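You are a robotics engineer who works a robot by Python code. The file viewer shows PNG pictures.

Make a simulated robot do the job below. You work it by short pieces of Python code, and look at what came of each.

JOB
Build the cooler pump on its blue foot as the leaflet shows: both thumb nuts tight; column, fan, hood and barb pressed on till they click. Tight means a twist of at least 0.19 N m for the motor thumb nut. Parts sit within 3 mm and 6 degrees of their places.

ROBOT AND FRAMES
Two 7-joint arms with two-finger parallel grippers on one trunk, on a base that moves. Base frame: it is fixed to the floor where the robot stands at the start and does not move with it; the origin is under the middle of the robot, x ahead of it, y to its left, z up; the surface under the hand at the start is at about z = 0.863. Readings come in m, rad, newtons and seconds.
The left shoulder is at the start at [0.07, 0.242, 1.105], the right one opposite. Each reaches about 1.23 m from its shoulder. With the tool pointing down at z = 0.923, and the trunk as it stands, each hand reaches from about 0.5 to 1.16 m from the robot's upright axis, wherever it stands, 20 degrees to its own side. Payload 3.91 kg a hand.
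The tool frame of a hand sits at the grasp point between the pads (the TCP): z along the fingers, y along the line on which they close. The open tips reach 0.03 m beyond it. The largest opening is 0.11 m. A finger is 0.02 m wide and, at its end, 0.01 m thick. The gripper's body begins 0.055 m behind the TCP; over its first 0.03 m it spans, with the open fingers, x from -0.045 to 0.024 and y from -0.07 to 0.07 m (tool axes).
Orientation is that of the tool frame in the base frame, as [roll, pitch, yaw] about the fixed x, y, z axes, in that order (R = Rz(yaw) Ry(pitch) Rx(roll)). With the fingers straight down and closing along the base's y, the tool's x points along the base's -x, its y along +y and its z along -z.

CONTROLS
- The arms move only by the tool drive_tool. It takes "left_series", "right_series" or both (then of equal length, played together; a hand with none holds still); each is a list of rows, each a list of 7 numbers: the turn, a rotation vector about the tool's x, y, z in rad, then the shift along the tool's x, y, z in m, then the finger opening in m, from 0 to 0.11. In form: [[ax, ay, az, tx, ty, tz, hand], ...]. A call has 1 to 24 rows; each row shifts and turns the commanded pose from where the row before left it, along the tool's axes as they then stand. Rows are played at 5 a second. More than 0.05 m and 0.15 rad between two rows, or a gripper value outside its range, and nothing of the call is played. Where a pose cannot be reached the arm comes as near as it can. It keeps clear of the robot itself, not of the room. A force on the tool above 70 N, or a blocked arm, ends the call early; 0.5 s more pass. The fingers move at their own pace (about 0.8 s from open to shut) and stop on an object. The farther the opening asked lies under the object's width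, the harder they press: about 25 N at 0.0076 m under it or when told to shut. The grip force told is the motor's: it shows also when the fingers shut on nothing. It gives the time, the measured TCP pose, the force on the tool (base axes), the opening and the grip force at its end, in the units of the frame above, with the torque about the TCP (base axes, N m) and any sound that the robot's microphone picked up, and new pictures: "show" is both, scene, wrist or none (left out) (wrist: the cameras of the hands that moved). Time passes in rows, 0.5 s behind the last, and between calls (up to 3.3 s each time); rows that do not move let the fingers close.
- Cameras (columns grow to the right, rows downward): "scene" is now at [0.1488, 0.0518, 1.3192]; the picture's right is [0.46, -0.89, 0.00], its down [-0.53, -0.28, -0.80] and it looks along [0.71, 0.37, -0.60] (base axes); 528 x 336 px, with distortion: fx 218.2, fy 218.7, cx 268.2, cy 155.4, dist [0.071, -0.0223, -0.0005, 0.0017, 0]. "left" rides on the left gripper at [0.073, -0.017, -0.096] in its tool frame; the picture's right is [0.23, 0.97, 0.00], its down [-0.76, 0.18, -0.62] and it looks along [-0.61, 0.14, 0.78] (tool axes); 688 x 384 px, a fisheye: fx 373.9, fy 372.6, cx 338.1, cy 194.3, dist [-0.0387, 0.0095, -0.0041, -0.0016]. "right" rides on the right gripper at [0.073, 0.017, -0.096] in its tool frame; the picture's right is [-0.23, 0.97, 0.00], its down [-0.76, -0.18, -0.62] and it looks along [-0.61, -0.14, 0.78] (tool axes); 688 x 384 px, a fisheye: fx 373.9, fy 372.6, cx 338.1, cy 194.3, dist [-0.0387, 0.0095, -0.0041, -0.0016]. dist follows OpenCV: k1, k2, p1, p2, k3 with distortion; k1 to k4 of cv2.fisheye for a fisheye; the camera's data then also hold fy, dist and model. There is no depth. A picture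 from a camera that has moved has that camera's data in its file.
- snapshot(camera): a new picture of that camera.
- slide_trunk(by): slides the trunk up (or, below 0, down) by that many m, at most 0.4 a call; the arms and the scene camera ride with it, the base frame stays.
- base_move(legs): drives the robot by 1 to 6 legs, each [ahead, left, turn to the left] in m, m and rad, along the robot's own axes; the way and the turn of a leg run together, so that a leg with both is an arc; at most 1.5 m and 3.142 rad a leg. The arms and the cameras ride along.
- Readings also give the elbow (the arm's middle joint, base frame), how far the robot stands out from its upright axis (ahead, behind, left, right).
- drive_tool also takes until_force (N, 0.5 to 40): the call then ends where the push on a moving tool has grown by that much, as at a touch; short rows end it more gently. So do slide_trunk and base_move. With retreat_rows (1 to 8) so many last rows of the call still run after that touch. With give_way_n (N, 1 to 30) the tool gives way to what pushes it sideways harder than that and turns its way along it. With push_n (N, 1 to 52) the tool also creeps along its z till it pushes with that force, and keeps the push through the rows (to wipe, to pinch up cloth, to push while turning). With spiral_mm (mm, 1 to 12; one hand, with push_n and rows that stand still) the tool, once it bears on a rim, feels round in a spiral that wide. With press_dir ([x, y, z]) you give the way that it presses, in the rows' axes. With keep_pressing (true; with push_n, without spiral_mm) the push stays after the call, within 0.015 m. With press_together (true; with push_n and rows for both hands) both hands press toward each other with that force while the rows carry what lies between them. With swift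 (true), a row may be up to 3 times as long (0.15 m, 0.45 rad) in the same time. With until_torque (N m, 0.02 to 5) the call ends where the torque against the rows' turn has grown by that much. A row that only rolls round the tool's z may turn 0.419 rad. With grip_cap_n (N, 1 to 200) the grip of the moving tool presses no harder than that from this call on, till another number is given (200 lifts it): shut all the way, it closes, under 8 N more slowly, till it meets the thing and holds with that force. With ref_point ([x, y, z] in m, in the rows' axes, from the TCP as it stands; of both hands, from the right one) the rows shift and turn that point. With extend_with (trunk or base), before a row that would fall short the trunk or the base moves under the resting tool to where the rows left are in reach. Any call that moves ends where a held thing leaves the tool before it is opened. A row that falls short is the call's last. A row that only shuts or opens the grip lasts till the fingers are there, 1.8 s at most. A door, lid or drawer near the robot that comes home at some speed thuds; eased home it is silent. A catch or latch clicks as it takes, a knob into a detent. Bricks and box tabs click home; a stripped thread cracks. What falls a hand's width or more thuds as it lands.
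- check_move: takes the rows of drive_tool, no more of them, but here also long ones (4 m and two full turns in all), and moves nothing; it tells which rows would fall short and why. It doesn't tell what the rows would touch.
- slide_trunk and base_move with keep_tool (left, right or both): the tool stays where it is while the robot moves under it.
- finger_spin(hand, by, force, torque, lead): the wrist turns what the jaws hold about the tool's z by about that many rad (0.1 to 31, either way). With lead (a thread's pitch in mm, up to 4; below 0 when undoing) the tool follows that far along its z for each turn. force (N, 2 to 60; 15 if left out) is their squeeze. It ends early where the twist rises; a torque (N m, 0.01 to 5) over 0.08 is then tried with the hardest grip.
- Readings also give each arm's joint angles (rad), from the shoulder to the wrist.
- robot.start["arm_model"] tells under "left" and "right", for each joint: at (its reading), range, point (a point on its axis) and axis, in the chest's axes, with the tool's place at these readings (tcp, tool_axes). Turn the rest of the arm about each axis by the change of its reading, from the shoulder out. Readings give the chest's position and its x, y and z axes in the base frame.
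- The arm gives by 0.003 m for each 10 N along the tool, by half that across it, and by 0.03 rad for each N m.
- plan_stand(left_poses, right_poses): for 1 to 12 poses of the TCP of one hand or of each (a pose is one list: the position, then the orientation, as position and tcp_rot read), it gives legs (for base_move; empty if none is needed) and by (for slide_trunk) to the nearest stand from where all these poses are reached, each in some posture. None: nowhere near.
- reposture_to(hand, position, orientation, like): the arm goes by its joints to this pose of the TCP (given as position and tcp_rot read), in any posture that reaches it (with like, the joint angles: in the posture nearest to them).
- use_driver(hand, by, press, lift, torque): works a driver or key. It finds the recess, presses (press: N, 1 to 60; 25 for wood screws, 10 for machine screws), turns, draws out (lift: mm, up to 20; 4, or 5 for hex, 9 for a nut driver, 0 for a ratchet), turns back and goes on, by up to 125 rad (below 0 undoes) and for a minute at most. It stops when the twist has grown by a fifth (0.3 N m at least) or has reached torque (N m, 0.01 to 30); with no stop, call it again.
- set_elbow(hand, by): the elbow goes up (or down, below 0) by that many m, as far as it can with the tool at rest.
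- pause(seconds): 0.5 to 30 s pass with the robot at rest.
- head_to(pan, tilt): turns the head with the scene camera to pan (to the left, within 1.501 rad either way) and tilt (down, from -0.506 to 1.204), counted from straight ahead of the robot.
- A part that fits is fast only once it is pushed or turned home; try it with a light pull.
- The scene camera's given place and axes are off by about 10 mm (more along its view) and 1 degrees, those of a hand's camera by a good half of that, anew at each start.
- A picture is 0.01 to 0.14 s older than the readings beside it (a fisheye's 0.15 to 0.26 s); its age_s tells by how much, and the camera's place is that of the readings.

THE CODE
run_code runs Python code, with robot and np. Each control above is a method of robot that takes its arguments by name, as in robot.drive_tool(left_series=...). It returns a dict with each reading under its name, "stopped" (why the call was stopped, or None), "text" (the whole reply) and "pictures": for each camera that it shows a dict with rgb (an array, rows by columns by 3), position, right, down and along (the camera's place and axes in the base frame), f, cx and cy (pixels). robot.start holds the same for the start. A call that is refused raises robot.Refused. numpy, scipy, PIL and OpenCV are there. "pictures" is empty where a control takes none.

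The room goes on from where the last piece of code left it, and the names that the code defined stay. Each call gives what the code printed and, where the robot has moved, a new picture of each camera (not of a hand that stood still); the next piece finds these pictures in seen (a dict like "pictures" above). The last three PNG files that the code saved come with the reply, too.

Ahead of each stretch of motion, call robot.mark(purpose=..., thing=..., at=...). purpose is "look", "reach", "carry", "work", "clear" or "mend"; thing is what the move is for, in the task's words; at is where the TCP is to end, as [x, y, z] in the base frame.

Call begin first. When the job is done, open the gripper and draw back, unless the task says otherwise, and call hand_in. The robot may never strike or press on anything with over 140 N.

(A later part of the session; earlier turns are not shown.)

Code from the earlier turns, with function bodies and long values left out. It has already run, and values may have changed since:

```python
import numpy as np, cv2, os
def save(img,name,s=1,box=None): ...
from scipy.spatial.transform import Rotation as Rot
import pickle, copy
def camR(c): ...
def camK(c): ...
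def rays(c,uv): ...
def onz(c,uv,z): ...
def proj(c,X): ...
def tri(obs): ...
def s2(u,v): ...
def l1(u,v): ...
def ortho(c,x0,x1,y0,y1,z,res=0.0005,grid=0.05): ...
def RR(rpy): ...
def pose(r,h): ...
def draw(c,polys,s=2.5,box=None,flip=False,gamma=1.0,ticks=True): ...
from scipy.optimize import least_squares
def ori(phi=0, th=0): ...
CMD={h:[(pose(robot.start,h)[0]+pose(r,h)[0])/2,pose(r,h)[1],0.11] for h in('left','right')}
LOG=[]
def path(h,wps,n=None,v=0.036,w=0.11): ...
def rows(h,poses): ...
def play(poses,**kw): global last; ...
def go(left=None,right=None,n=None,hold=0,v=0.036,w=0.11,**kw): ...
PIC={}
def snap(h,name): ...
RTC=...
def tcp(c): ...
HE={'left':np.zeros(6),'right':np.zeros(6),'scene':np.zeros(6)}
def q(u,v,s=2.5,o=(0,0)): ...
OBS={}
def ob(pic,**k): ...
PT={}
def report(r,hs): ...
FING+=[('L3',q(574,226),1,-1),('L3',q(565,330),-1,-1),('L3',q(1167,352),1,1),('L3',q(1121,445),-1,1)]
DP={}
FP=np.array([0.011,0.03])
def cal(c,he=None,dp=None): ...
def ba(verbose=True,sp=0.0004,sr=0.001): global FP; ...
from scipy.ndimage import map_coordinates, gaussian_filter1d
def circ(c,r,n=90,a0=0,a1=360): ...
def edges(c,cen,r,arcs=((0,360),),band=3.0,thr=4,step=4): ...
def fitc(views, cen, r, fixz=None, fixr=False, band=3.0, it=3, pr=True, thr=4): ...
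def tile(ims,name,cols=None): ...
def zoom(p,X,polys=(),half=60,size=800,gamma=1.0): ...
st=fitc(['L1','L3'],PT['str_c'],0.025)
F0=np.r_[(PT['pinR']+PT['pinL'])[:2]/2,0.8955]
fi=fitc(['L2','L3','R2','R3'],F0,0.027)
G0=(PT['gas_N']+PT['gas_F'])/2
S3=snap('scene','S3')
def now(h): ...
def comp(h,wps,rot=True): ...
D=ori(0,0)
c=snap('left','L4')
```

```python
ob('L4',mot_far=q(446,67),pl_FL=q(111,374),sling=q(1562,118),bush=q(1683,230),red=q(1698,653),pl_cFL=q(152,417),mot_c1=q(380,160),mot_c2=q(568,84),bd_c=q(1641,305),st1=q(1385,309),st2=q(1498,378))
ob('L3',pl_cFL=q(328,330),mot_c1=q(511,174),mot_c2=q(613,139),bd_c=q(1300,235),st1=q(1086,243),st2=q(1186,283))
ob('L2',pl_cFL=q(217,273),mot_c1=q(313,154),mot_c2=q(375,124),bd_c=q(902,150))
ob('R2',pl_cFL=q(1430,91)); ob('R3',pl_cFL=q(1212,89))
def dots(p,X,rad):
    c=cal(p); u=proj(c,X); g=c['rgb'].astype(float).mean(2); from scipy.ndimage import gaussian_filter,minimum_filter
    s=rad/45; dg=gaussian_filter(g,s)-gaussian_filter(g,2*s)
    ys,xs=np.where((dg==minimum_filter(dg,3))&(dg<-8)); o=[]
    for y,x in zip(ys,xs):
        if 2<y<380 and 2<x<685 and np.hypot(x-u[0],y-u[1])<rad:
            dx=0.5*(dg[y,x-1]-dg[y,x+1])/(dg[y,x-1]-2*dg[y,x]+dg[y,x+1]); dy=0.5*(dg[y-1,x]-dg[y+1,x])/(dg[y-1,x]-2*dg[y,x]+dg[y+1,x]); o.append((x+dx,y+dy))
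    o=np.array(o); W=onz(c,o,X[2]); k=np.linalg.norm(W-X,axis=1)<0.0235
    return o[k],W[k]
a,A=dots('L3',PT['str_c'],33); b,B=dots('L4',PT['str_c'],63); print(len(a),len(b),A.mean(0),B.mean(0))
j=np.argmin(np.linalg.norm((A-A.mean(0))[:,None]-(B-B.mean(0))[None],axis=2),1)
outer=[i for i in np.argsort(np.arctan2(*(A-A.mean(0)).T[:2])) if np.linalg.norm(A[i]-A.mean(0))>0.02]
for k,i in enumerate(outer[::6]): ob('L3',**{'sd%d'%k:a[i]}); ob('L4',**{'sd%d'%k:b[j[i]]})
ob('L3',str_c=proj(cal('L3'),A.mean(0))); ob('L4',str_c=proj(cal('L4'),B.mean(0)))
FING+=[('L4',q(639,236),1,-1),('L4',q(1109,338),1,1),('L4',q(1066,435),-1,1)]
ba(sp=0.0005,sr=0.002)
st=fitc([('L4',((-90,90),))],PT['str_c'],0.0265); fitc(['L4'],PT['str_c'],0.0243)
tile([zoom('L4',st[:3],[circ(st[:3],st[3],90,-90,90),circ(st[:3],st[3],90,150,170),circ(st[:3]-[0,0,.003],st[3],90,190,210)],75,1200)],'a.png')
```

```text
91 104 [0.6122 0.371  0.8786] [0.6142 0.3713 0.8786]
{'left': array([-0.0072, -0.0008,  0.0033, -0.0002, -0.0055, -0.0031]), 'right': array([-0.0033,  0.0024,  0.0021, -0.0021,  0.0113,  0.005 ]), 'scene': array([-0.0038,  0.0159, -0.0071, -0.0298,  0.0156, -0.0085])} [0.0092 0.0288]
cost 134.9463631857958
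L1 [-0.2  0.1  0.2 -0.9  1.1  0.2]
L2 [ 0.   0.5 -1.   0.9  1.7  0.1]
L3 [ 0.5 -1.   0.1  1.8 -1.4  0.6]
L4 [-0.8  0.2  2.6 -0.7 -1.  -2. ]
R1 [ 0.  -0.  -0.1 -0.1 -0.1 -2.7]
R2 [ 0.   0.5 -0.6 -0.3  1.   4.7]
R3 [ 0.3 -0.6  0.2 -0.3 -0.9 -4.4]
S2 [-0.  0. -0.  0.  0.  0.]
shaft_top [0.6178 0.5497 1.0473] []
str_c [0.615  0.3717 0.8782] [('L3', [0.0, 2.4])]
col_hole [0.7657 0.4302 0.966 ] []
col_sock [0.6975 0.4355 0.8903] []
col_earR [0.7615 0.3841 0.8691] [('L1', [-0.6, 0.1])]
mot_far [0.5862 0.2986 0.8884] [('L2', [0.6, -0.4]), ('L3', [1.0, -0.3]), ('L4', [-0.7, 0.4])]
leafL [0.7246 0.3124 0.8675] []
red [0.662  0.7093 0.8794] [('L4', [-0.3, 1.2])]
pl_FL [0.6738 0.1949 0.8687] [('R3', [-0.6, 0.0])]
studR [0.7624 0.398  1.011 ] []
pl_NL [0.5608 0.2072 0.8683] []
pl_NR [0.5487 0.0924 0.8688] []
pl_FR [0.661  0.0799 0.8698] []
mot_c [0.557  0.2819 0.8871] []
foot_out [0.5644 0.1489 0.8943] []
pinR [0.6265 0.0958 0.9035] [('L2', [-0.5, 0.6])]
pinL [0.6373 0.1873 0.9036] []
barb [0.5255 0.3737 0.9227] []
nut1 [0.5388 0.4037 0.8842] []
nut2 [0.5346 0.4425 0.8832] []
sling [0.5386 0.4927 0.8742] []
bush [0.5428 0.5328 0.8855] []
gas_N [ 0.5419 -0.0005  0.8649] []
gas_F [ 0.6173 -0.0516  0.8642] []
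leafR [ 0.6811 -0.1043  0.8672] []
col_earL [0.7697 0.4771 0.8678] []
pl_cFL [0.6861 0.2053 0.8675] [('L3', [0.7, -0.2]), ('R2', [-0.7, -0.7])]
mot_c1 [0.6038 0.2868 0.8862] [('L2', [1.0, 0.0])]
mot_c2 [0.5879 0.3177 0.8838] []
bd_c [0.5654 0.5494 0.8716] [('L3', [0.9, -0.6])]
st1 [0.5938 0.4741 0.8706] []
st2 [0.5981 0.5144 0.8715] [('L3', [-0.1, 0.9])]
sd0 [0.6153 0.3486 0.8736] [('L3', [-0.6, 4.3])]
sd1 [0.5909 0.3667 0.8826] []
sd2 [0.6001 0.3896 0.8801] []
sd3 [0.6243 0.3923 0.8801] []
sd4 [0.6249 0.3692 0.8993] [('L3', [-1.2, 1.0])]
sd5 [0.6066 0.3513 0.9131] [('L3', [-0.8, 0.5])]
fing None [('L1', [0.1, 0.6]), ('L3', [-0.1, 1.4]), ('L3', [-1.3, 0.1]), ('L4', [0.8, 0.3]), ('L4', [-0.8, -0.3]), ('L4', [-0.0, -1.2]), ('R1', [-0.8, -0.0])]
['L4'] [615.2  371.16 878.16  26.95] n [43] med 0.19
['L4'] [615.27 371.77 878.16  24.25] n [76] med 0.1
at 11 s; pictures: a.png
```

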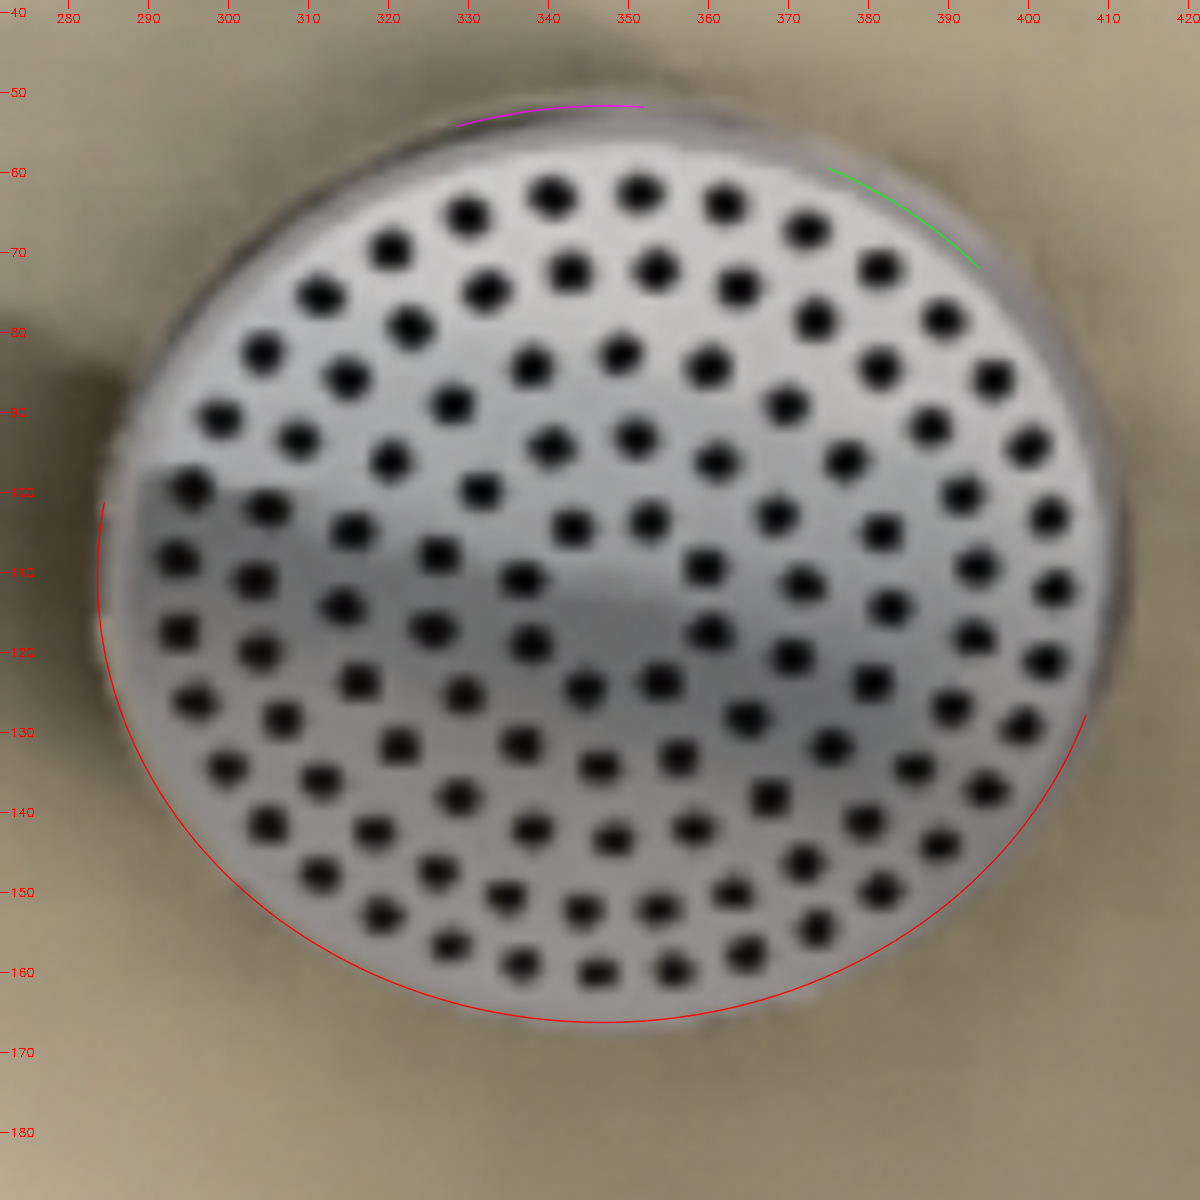

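```python
c=snap('left','L4b'); print(c['position'],PIC['L4']['position'],c['age_s'],PIC['L4']['age_s'],seen['left']['position'])
DP['L4b']=DP['L4']
b2,B2=dots('L4b',PT['str_c'],63); b,B=dots('L4',PT['str_c'],63); print(len(b2),len(b),b2.mean(0),b.mean(0))
a,A=dots('L3',PT['str_c'],34)
dd=np.linalg.norm(A[:,None]-B[None],axis=2); j=dd.argmin(1); print(np.round(np.percentile(dd.min(1),[10,50,90,100])*1e3,2))
for k in list(OBS):
    if k.startswith('sd'): del OBS[k]
outer=[i for i in np.argsort(np.arctan2(*(A-B.mean(0)).T[:2])) if np.linalg.norm(A[i]-B.mean(0))>0.02 and dd[i].min()<0.0012]
for k,i in enumerate(outer[::4]): ob('L3',**{'sd%d'%k:a[i]}); ob('L4',**{'sd%d'%k:b[j[i]]})
ob('L3',str_c=proj(cal('L3'),B.mean(0)+np.median(A-B[j],0)))
ba(sp=0.0007,sr=0.002)
st=fitc([('L4',((-90,90),))],PT['str_c'],0.0265); fitc(['L4'],PT['str_c'],0.0243)
d=snap('right','R4'); print(d['position'],PIC['R3']['position'],Rot.from_matrix(camR(d)@camR(PIC['R3']).T).as_rotvec())
g=lambda c: cv2.cvtColor(c['rgb'],cv2.COLOR_RGB2GRAY).astype(np.float32)[10:130,340:465]
print(cv2.phaseCorrelate(g(PIC['R3']),g(d)),proj(d,F0)-proj(PIC['R3'],F0))
for cm,rr in LOG: print(rr['right_position'],rr['right_tcp_rot'],rr['chest position'],rr['robot x, y, heading'])
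```

```text
[0.541  0.3523 1.0209] [0.541  0.3523 1.0209] 0.234 0.234 [0.541  0.3523 1.0209]
96 96 [349.2068 110.0877] [349.2081 110.0872]
[0.47 0.55 0.62 0.78]
{'left': array([-0.0074, -0.0009,  0.0036,  0.0006, -0.0046, -0.0032]), 'right': array([-0.0033,  0.0024,  0.0024, -0.0022,  0.0117,  0.0048]), 'scene': array([-0.0034,  0.016 , -0.0068, -0.0301,  0.0147, -0.0081])} [0.0092 0.0291]
cost 82.65608237415734
L1 [-0.4  0.1  0.2 -1.4  0.9  0.4]
L2 [-0.   0.8 -1.   0.2  1.2 -0.3]
L3 [ 0.4 -0.7  0.2  1.4 -1.5  0.4]
L4 [-0.7 -0.2  2.9  0.5 -0.4 -1.5]
R1 [ 0.   0.1 -0.4  0.3  0.  -2.5]
R2 [ 0.   0.9 -0.9 -0.5  0.8  4.6]
R3 [ 0.6 -1.   0.3 -0.1 -0.8 -3.4]
S2 [-0.  0.  0.  0.  0.  0.]
shaft_top [0.6176 0.5498 1.0471] []
str_c [0.6153 0.3716 0.8776] [('L3', [-0.2, 1.7])]
col_hole [0.7656 0.4304 0.9656] []
col_sock [0.6972 0.4358 0.8901] []
col_earR [0.7613 0.3843 0.8688] [('L1', [-0.6, 0.1])]
mot_far [0.5863 0.2984 0.8881] []
leafL [0.7245 0.3126 0.8671] []
red [0.6615 0.7092 0.8796] [('L4', [-0.3, 0.8])]
pl_FL [0.6737 0.1952 0.8686] [('R3', [-0.7, 0.0])]
studR [0.7623 0.3982 1.0106] []
pl_NL [0.5607 0.2074 0.8681] []
pl_NR [0.5487 0.0925 0.8686] []
pl_FR [0.661  0.0802 0.8695] []
mot_c [0.5568 0.2821 0.887 ] []
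foot_out [0.5644 0.1492 0.8941] []
pinR [0.6265 0.0961 0.9033] [('L2', [-0.5, 0.6])]
pinL [0.6372 0.1877 0.9034] []
barb [0.5255 0.3738 0.9225] []
nut1 [0.5385 0.4039 0.8842] []
nut2 [0.5344 0.4426 0.8833] []
sling [0.5385 0.4929 0.874 ] []
bush [0.5426 0.5329 0.8856] []
gas_N [ 0.5419 -0.0002  0.8643] []
gas_F [ 0.6174 -0.0513  0.8637] []
leafR [ 0.6812 -0.1039  0.8667] []
col_earL [0.7691 0.4773 0.8678] []
pl_cFL [0.6859 0.2055 0.8674] [('R2', [-0.7, -0.7])]
mot_c1 [0.6027 0.2879 0.8888] []
mot_c2 [0.5884 0.3171 0.8821] [('L2', [-0.1, 0.6]), ('L3', [-1.1, -0.2])]
bd_c [0.5652 0.5494 0.8717] [('L3', [0.8, -0.5])]
st1 [0.5939 0.4746 0.8698] []
st2 [0.5982 0.5148 0.8711] [('L3', [-0.1, 1.1])]
sd0 [0.606  0.3505 0.876 ] []
sd1 [0.5938 0.3628 0.8776] []
sd2 [0.5935 0.3797 0.8775] []
sd3 [0.6049 0.3925 0.8768] []
sd4 [0.6215 0.3943 0.8775] []
sd5 [0.6288 0.3858 0.8772] []
sd6 [0.6346 0.3701 0.8776] []
sd7 [0.6261 0.3557 0.8779] []
fing None [('L1', [0.0, 0.6]), ('L1', [0.6, -0.3]), ('L3', [-0.1, 1.3]), ('L3', [-1.3, 0.1]), ('L4', [0.8, 0.3]), ('L4', [-0.7, -0.3]), ('L4', [-0.0, -1.2]), ('R1', [-0.7, 0.0])]
['L4'] [615.21 371.11 877.56  27.27] n [40] med 0.16
['L4'] [615.55 371.6  877.56  24.34] n [75] med 0.1
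[ 0.5966 -0.143   1.1217] [ 0.5968 -0.1426  1.1216] [ 0.     -0.0006 -0.0001]
((0.3726387568691649, 0.8834425423199335), 0.8483452416102092) [-0.0277 -0.1556]
[0.5567, -0.0028, 1.1092] [3.14, -0.137, 2.616] [0.0076, 0.0041, 1.1038] [-0.0011, -0.002, 0.004]
[0.57, -0.0823, 1.0202] [3.139, -1.223, 1.749] [0.0079, 0.0023, 1.1035] [-0.0011, -0.002, 0.004]
[0.5698, -0.0826, 1.0203] [3.138, -1.223, 1.751] [0.0096, -0.0002, 1.1038] [-0.0011, -0.002, 0.004]
at 11 s; pictures: none, as the robot has not moved
```

```python
del OBS['str_c']['L3']; del OBS['mot_c2']
def rel(h,dp=(0,0,0),g=None,rv=None):
    return (CMD[h][0]+np.array(dp,float),CMD[h][1] if rv is None else Rot.from_rotvec(rv).as_matrix()@CMD[h][1],g)
def tcpc(p):
    t,R=tcp(PIC[p]); e=DP.get(p)
    if e is not None:
        dR=Rot.from_rotvec(e[3:]).as_matrix(); o=PIC[p]['position']; t=o+e[:3]+dR@(t-o); R=dR@R
    return t,R
def seq(h,*parts):
    # parts: ('m',wps,n or None[,v]) | ('g',opening) | ('h',n)
    keep=copy.deepcopy(CMD[h]); out=[]
    for p in parts:
        if p[0]=='m': out+=path(h,p[1],*p[2:])
        elif p[0]=='g': out.append((CMD[h][0],CMD[h][1],p[1]))
        else: out+=[tuple(CMD[h])]*p[1]
        CMD[h]=list(out[-1])
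    CMD[h]=keep; return {h:out}
t,_=tcpc('L4'); dp=np.array([0.6154,0.3716,0.8775+0.0255])-t; print(dp)
r=play(seq('left',('m',[rel('left',dp,0.064)],4),('h',1),('g',0.04),('h',1)),grip_cap_n=10)
c=snap('left','L5'); print(tcp(c)[0])
save(draw(cal(c),[],s=5,box=(190,30,530,230),gamma=0.7),'l.png')
```

```text
[ 0.0018  0.0018 -0.0251]
left p [0.6171 0.3724 0.8999] dp(mm) [-0.5 -1.1  1.5] dR(mrad) [-0.  1.  5.] F [-0.2, 0.2, -0.7] T [-0.01, 0.0, 0.02] w 0.0548 g 9.1 elb [0.3006, 0.6548, 1.3718]
   stopped: None {'left_mean force': [0.04, 0.24, -0.13], 'right_mean force': [-0.27, -0.01, -0.09]}
[0.6167 0.3719 0.9017]
at 13 s; pictures: scene, left, l.png
```

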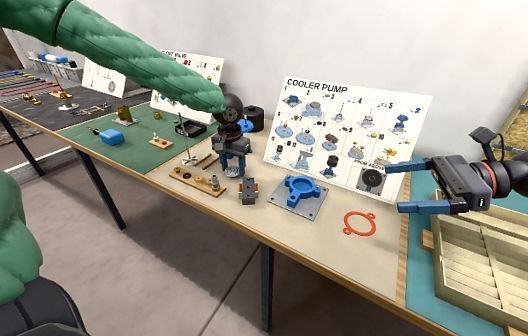

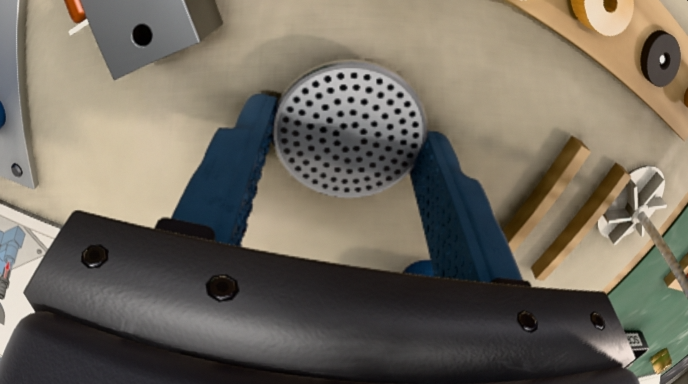

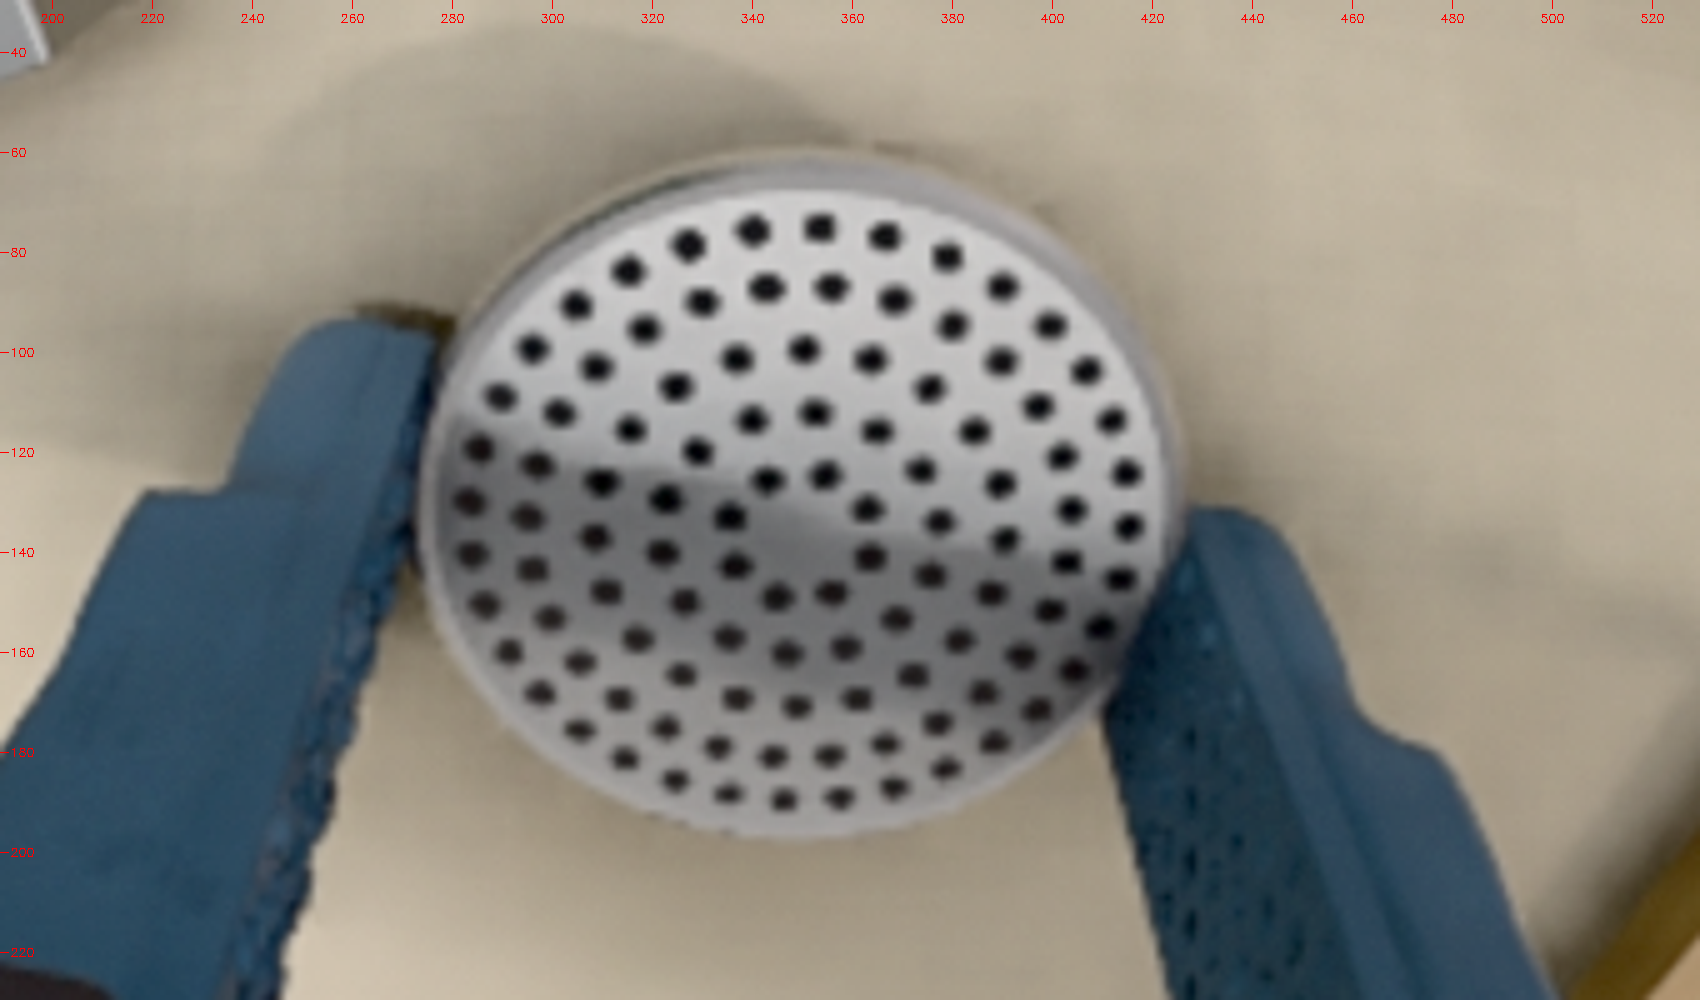

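```python
def toolcam(p):
    # the camera of picture p in a frame fixed to the tool (upright: x=-tool x, y=tool y, z=-tool z)
    c=cal(p,None,{}); t,R=tcp(PIC[p]); M=D@R.T; d=dict(c)
    d['position']=M@(c['position']-t)
    for k in('right','down','along'): d[k]=M@c[k]
    return d
DP['L5']=np.zeros(6)
t5,R5=tcp(PIC['L5'])
x=fitc(['L5'],t5+[0,0,-0.0255],0.0243); y=fitc([('L5',((-70,70),))],x[:3],0.0272)
robot.mark(purpose='carry',thing='strainer',at=[0.6315,0.142,0.923])
Y=ori(15,0)
r=go(left=comp('left',[([0.618,0.36,0.945],D,None),([0.629,0.19,0.955],Y,None),([0.6315,0.142,0.94],Y,None)]),hold=1,v=0.028)
c=snap('left','L6'); d=snap('right','R6'); print(tcp(c)[0],x[:3]-t5)
F0=np.array([0.6318,0.1419,0.891])
tile([zoom('L6',F0,[circ(F0,0.029)],150,900,0.7),zoom('R6',F0+[0,0,.01],[circ(F0,0.029)],60,900,0.8)],'a.png')
```

```text
['L5'] [616.51 372.15 876.22  24.1 ] n [50] med 0.14
['L5'] [616.54 371.94 876.22  26.83] n [30] med 0.12
left p [0.6319 0.145  0.9363] dp(mm) [-0.5  1.5 -0.3] dR(mrad) [ 2.  2. -5.] F [-0.6, -0.1, 0.6] T [0.02, 0.03, 0.0] w 0.0548 g 9.2 elb [0.4355, 0.5448, 1.3651]
[0.6337 0.1437 0.9375] [-0.0002  0.0002 -0.0255]
at 17 s; pictures: scene, left, a.png
```

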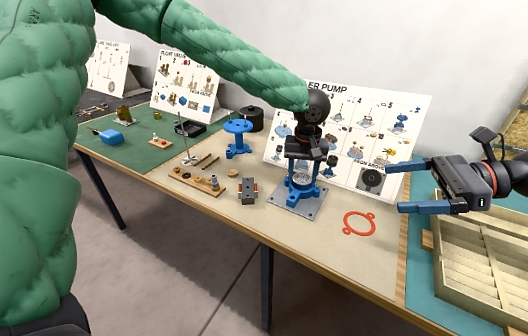

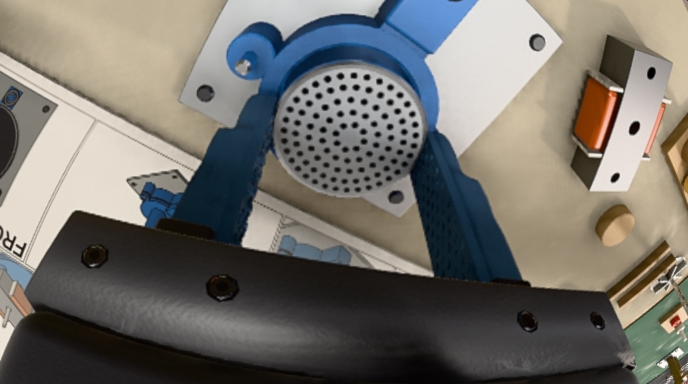

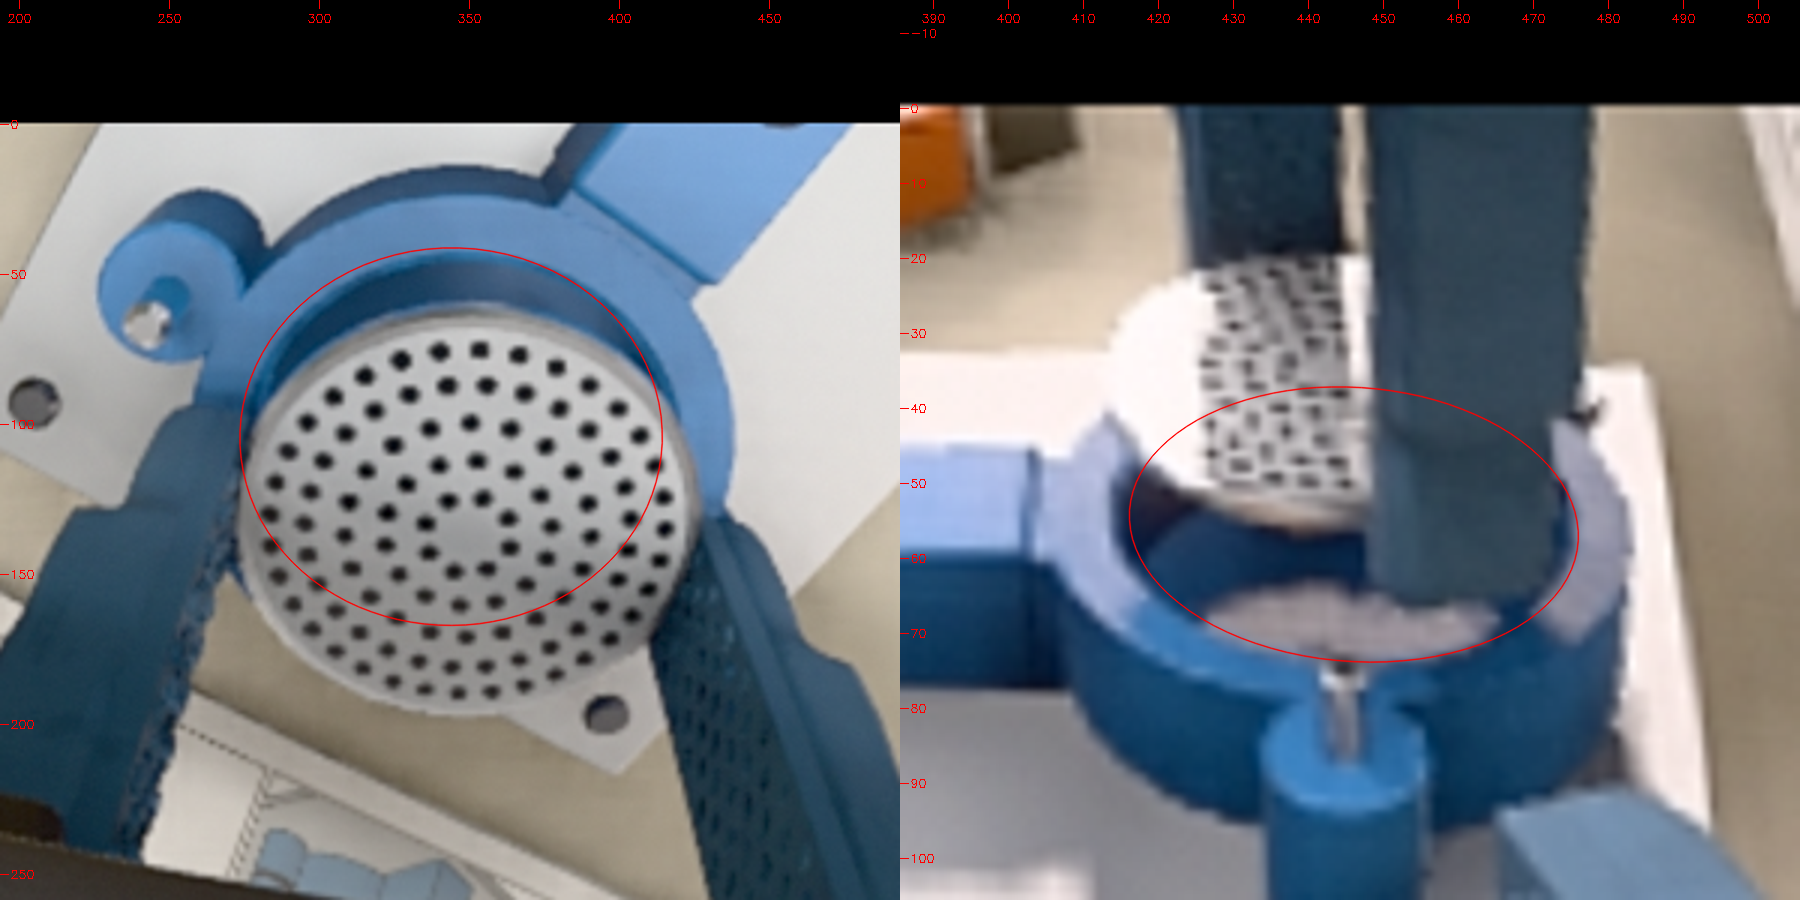

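```python
save(draw(cal('L6'),[]),'l.png'); save(draw(cal('L5'),[]),'a.png')
```

```text
at 17 s; pictures: l.png, a.png
```

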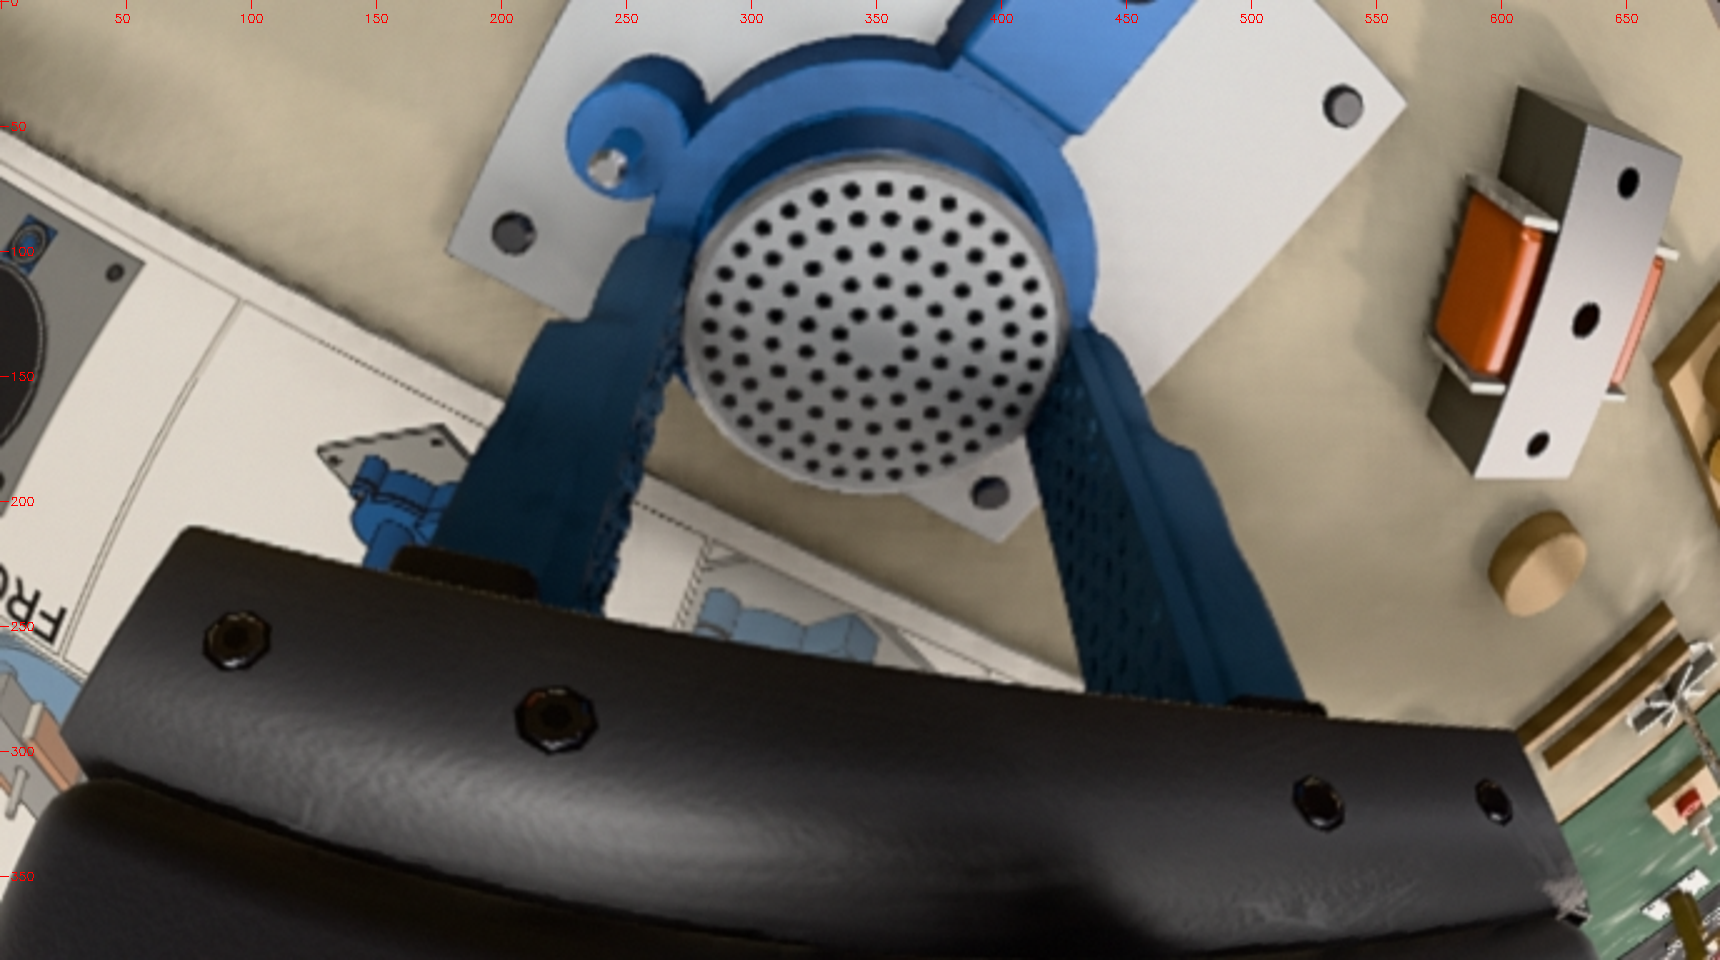

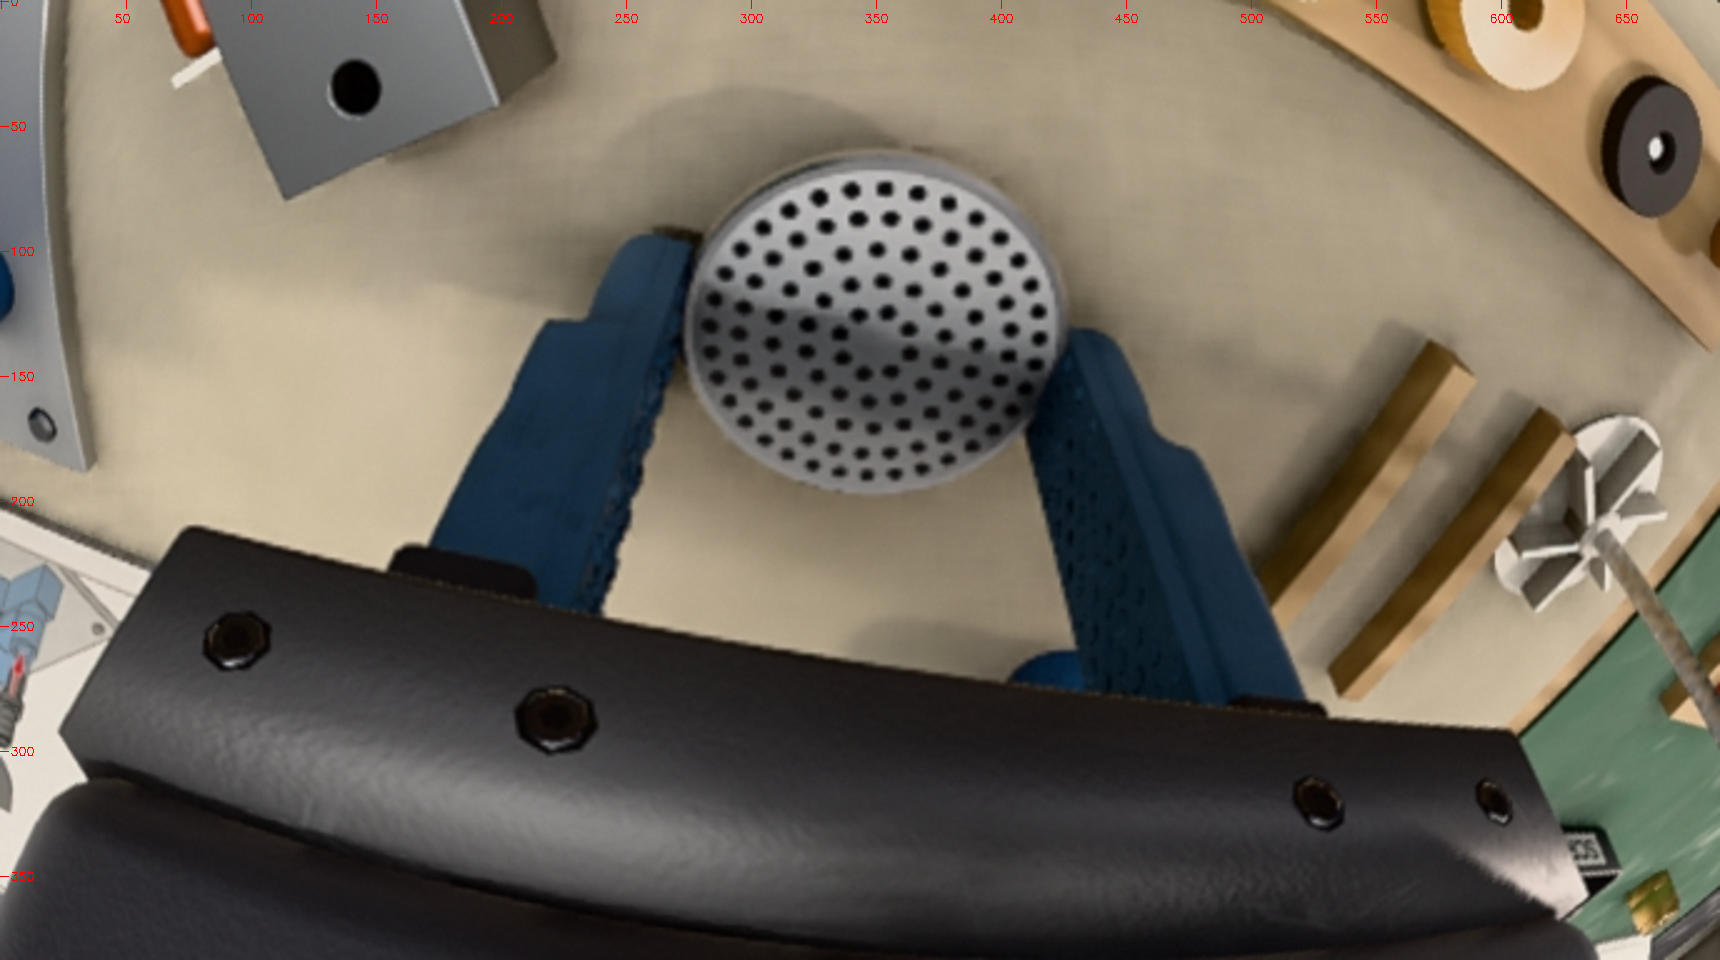

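```python
ob('L5',mot_far=q(355,88),mot_c1=q(287,201),pl_FL=q(41,425),sling=q(1656,148),pl_cFL=q(87,472))
ob('L6',pl_FR=q(513,234),pl_FL=q(990,494),pl_NL=q(1343,106),pl_cFL=q(1003,543),pinR=q(605,169),mot_c=q(1586,320),mot_far=q(1538,444),mot_near=q(1628,183),mot_c1=q(1477,477),pl_cNL=q(1407,104),pl_cFR=q(446,251))
ob('L2',pl_cNL=q(227,32)); ob('R3',pl_cNL=q(919,85))
FING+=[('L5',q(1072,327),1,1),('L5',q(1026,429),-1,1),('L5',q(694,241),1,-1)]
ba(sp=0.001,sr=0.0025)
t,R=tcpc('L6'); print(t,Rot.from_matrix(R@Y.T).as_rotvec())
x=fitc(['L6'],t+[0,0,-0.0255],0.0243); y=fitc([('L6',((-55,85),))],x[:3],0.0272)
fi=fitc([('L6',((130,270),)),'L3','L2','R2','R3'],[0.6318,0.142,0.8915],0.029)
fo=fitc([('L6',((95,150),(195,245))),('L3',((-60,60),)),('R2',((-30,60),))],fi[:3],0.038)
fitc([('L6',((130,270),))],fi[:3],fi[3]); fitc([('L6',((95,150),(195,245)))],fi[:3],fo[3])
```

```text
{'left': array([-0.0077, -0.0009,  0.0042,  0.0019, -0.005 , -0.0034]), 'right': array([-0.0035,  0.0024,  0.0027, -0.0012,  0.0116,  0.0031]), 'scene': array([-0.0028,  0.0164, -0.0054, -0.0296,  0.0131, -0.0086])} [0.0092 0.0295]
cost 88.47863611401334
L1 [-0.5  0.1  0.  -1.9  0.8  1. ]
L2 [-0.1  1.2 -0.9 -0.3  1.1  0.2]
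L3 [ 0.3 -0.5  0.9  1.9 -1.1  1.4]
L4 [-0.9 -0.2  3.8  1.3  0.3 -0.2]
L5 [ 0.9 -0.4 -0.8  0.1 -1.  -1.9]
L6 [-1.3 -1.2  0.2 -0.7  0.6 -3.8]
R1 [ 0.1  0.7 -0.7  1.9 -0.  -2.9]
R2 [ 0.5  1.6 -0.9 -0.1  0.2  4.9]
R3 [ 1.1 -0.9  0.3  0.4 -1.2 -1.2]
S2 [-0. -0. -0.  0. -0. -0.]
shaft_top [0.6173 0.5499 1.0468] []
str_c [0.6152 0.3717 0.8776] []
col_hole [0.765  0.4308 0.9655] []
col_sock [0.6967 0.436  0.8902] []
col_earR [0.7605 0.3847 0.869 ] [('L1', [-0.6, 0.1])]
mot_far [0.5864 0.2982 0.8875] []
leafL [0.7238 0.3131 0.8674] []
red [0.6606 0.7088 0.8798] [('L4', [-0.3, 0.8])]
pl_FL [0.6732 0.1958 0.8692] [('R3', [-0.7, 0.2])]
studR [0.7618 0.3986 1.0104] []
pl_NL [0.5604 0.2079 0.8686] []
pl_NR [0.5486 0.0931 0.8689] []
pl_FR [0.6606 0.0813 0.87  ] []
mot_c [0.5567 0.2824 0.8872] []
foot_out [0.5642 0.1497 0.8945] []
pinR [0.6265 0.0967 0.9037] [('L2', [-0.6, 0.8])]
pinL [0.6368 0.1885 0.9039] []
barb [0.5254 0.374  0.9224] []
nut1 [0.5383 0.4041 0.8843] []
nut2 [0.5341 0.4427 0.8834] []
sling [0.538  0.4928 0.8744] []
bush [0.5422 0.5328 0.8859] []
gas_N [0.5422 0.0006 0.864 ] []
gas_F [ 0.6176 -0.0501  0.8638] []
leafR [ 0.6811 -0.1024  0.8672] []
col_earL [0.7682 0.4775 0.868 ] []
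pl_cFL [0.685  0.2068 0.8683] [('L3', [0.8, -0.2]), ('L6', [-0.7, 0.1]), ('R2', [-0.2, -1.3])]
mot_c1 [0.6029 0.2878 0.8882] []
bd_c [0.5647 0.5493 0.8721] [('L3', [0.8, -0.5])]
st1 [0.5935 0.4747 0.87  ] []
st2 [0.5977 0.5148 0.8714] [('L3', [-0.1, 1.1])]
sd0 [0.6065 0.3506 0.8745] []
sd1 [0.5939 0.363  0.8767] []
sd2 [0.5934 0.3799 0.8771] []
sd3 [0.6048 0.3928 0.8766] []
sd4 [0.6213 0.3945 0.8774] []
sd5 [0.6287 0.386  0.877 ] []
sd6 [0.6345 0.3703 0.8776] []
sd7 [0.6261 0.3559 0.8777] []
pl_cNL [0.5505 0.221  0.867 ] []
fing None [('L1', [-0.1, 0.8]), ('L1', [0.8, 0.2]), ('L1', [1.1, 0.1]), ('L3', [-0.2, 1.6]), ('L3', [-0.6, 0.2]), ('L4', [0.9, 0.1]), ('L4', [0.4, -0.8]), ('L5', [-4.4, -0.7]), ('L5', [-1.8, -2.4]), ('L5', [0.7, 2.0]), ('R1', [-0.7, 0.0])]
[0.6325 0.1421 0.9377] [ 0.0035  0.0039 -0.0108]
['L6'] [631.9  141.96 912.18  23.89] n [54] med 0.11
['L6'] [630.86 141.95 912.18  27.88] n [28] med 0.11
['L6', 'L3', 'L2', 'R2', 'R3'] [631.37 142.52 890.94  28.94] n [28, 90, 90, 56, 70] med 0.27
['L6', 'L3', 'R2'] [631.31 142.2  892.03  37.76] n [26, 30, 23] med 0.12
['L6'] [630.89 142.11 890.94  28.53] n [21] med 0.04
['L6'] [631.29 142.49 890.94  37.71] n [23] med 0.05
at 17 s; pictures: none, as the robot has not moved
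```

```python
def ring(p,X,rad):
    c=cal(p); u=proj(c,X); g=c['rgb'].astype(float).mean(2); from scipy.ndimage import gaussian_filter,minimum_filter
    s=rad/45; dg=gaussian_filter(g,s)-gaussian_filter(g,2*s)
    ys,xs=np.where((dg==minimum_filter(dg,3))&(dg<-6)); o=[]
    for y,x in zip(ys,xs):
        if 2<y<380 and 2<x<685 and np.hypot(x-u[0],y-u[1])<rad*1.2:
            dx=0.5*(dg[y,x-1]-dg[y,x+1])/(dg[y,x-1]-2*dg[y,x]+dg[y,x+1]); dy=0.5*(dg[y-1,x]-dg[y+1,x])/(dg[y-1,x]-2*dg[y,x]+dg[y+1,x]); o.append((x+dx,y+dy))
    W=onz(c,np.array(o),X[2]); d=np.linalg.norm(W-X,axis=1); W=W[(d>0.0207)&(d<0.0245)]
    s=least_squares(lambda x:(np.linalg.norm(W[:,:2]-x[:2],axis=1)-x[2])*1e3,[X[0],X[1],0.023],loss='cauchy',f_scale=0.1,x_scale=1e-3)
    print(p,np.round(s.x*1e3,2),X[2],len(W),np.median(np.abs(s.fun)))
ring('L3',PT['str_c'],34); ring('L4',PT['str_c'],63); ring('L5',tcpc('L5')[0]+[0,0,-0.0255],75); ring('L6',tcpc('L6')[0]+[0,0,-0.0255],75)
print(tcpc('L5')[0],tcpc('L6')[0])
t=tcpc('L6')[0]
DP['R6']=DP['R3']
fo6=fitc([('R6',((200,250),(278,330)))],[0.6313,0.1424,0.8915],0.0377)
tile([zoom('R6',F0+[0,0,.01],[circ(t+[0,0,-0.0255],0.0275),circ(t+[0,0,-0.0285],0.0275,30,180,270),circ([0.6313,0.1424,0.8915],0.0377)],45,1100,1.3)],'a.png')
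```

```text
L3 [615.26 371.89  23.39] 0.8776221177936429 34 0.0595026244982963
L4 [615.33 371.76  23.44] 0.8776221177936429 34 0.03150432447023878
L5 [616.45 372.06  23.92] 0.8754621590039313 30 0.04786550507973608
L6 [631.   142.44  23.87] 0.9121843056101065 30 0.034970195830387116
[0.6177 0.3714 0.901 ] [0.6325 0.1421 0.9377]
['R6'] [631.35 142.17 891.5   37.34] n [21] med 0.13
at 17 s; pictures: a.png
```

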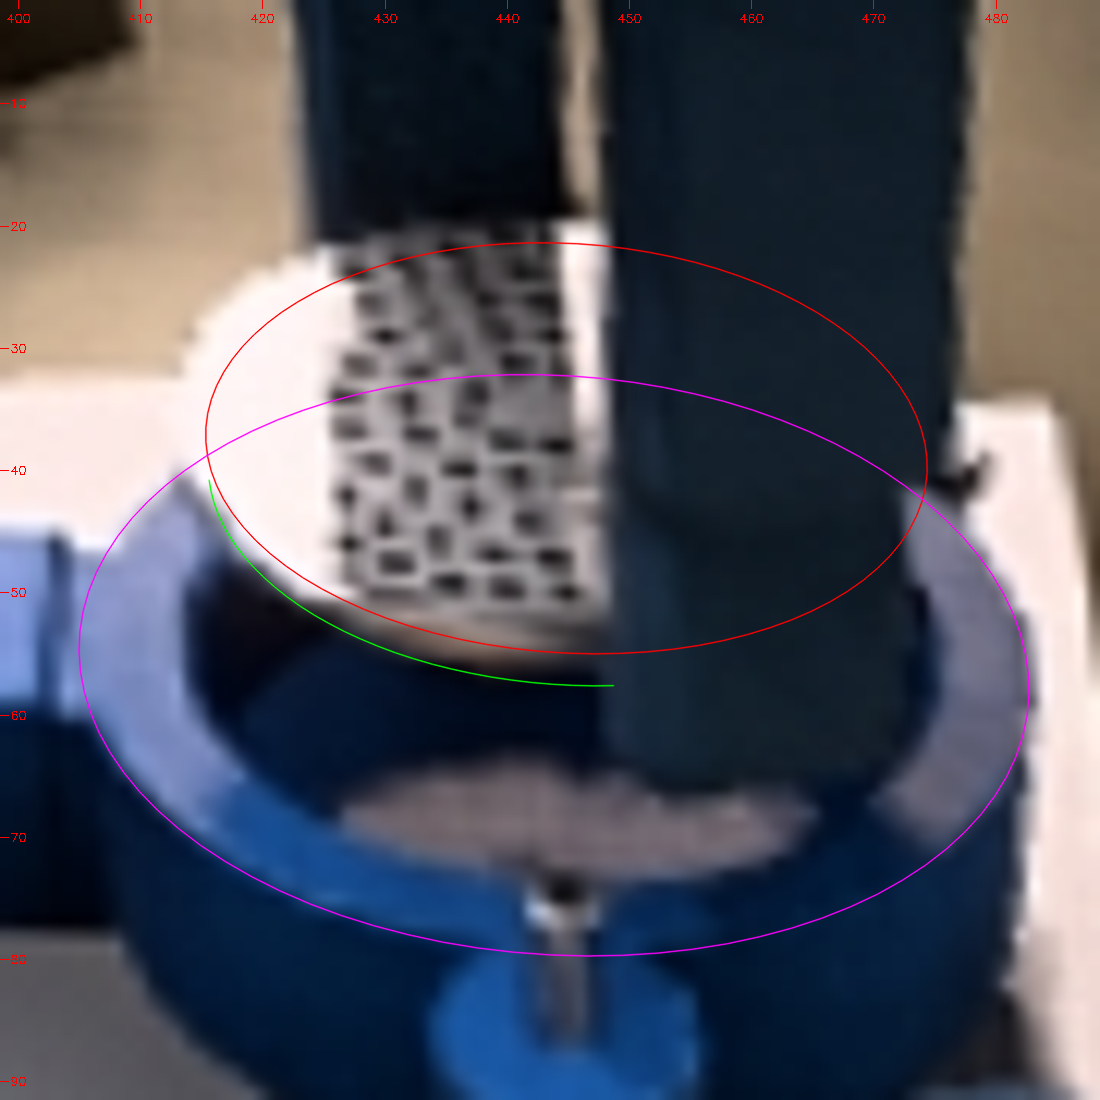

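```python
r=go(left=[rel('left',[0.0015,0.0006,-0.0152])],n=4,hold=1,until_force=4)
c=snap('left','L7'); d=snap('right','R7'); print(tcp(c)[0])
def blob(p,X,rad,dark=True,it=3,c=None):
    # centre of a small round dark mark of radius rad (m) near X
    c=c or cal(p); X=np.array(X,float); g=c['rgb'].astype(float).mean(2)
    for k in range(it):
        a=np.linspace(-1.9*rad,1.9*rad,39); G=np.stack(np.meshgrid(a,a,indexing='ij'),-1); rr=np.linalg.norm(G,axis=2)
        uv=proj(c,X+np.dstack([G,0*rr])); I=map_coordinates(g,[uv[...,1],uv[...,0]],order=1,mode='nearest')
        if not dark: I=-I
        bg=np.median(I[(rr>1.4*rad)&(rr<1.9*rad)]); fg=np.percentile(I[rr<1.2*rad],40)
        w=np.clip(((bg-I)/(bg-fg+1e-9)-0.25)*2,0,1)*(rr<1.7*rad); X[:2]+=(G*w[...,None]).sum((0,1))/(w.sum()+1e-9)
    return proj(c,X)
def reg(p,obs,sp=0.0015,sr=0.003,sig=0.35):
    X=np.array([PT[n] if isinstance(n,str) else n for n,_ in obs]); U=np.array([u for _,u in obs])
    s=least_squares(lambda e:np.r_[(proj(cal(p,None,{p:e}),X)-U).ravel()/sig,e[:3]/sp,e[3:]/sr],np.zeros(6),x_scale=1e-3,loss='soft_l1',f_scale=2)
    DP[p]=s.x; print('reg',p,np.round(s.x*1e3,1),np.round(s.fun[:-6]*sig,1))
for n in('pl_FR','pl_NL','mot_c','mot_far'): print(n,blob('L6',PT[n],0.0042),OBS[n]['L6'])
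reg('L7',[(n,blob('L7',PT[n],0.0042)) for n in('pl_FR','pl_NL','mot_c','mot_far')])
t=tcpc('L7')[0]; print(t); ring('L7',t+[0,0,-0.0231],75)
fitc([('L7',((150,250),))],[0.6313,0.1424,0.8915],0.029); fitc([('L7',((110,150),(195,245)))],[0.6313,0.1424,0.8915],0.0377)
DP['R7']=DP['R3']; F0=np.array([0.6313,0.1424,0.8915])
tile([zoom('L7',F0,[circ(F0,0.029)],150,900,0.7),zoom('R7',F0,[circ(F0+[0,0,.008],0.0275)],50,900,1)],'a.png')
```

```text
left p [0.6318 0.1441 0.9228] dp(mm) [-2.1 -0.   1.4] dR(mrad) [ 1.  3. -5.] F [-1.3, -0.1, 0.9] T [-0.05, 0.0, -0.06] w 0.0548 g 9.4 elb [0.4411, 0.5407, 1.3611]
[0.6308 0.1438 0.924 ]
pl_FR [204.939   92.9172] [204.9  93.3]
pl_NL [536.6869  41.984 ] [536.9  42.1]
mot_c [634.0423 127.6798] [634.1 127.7]
mot_far [614.7337 177.3079] [614.9 177.3]
reg L7 [ 1.3  0.4  0.8 -0.2 -1.2 -0.1] [-0.1 -0.   0.   0.1 -0.1 -0.   0.2 -0.1]
[0.6323 0.1442 0.9248]
L7 [629.6  143.8   23.36] 0.9016940713238917 29 0.036165938599671404
['L7'] [630.42 141.73 891.5   29.03] n [19] med 0.09
['L7'] [631.23 142.61 891.5   37.69] n [21] med 0.04
at 18 s; pictures: scene, left, a.png
```

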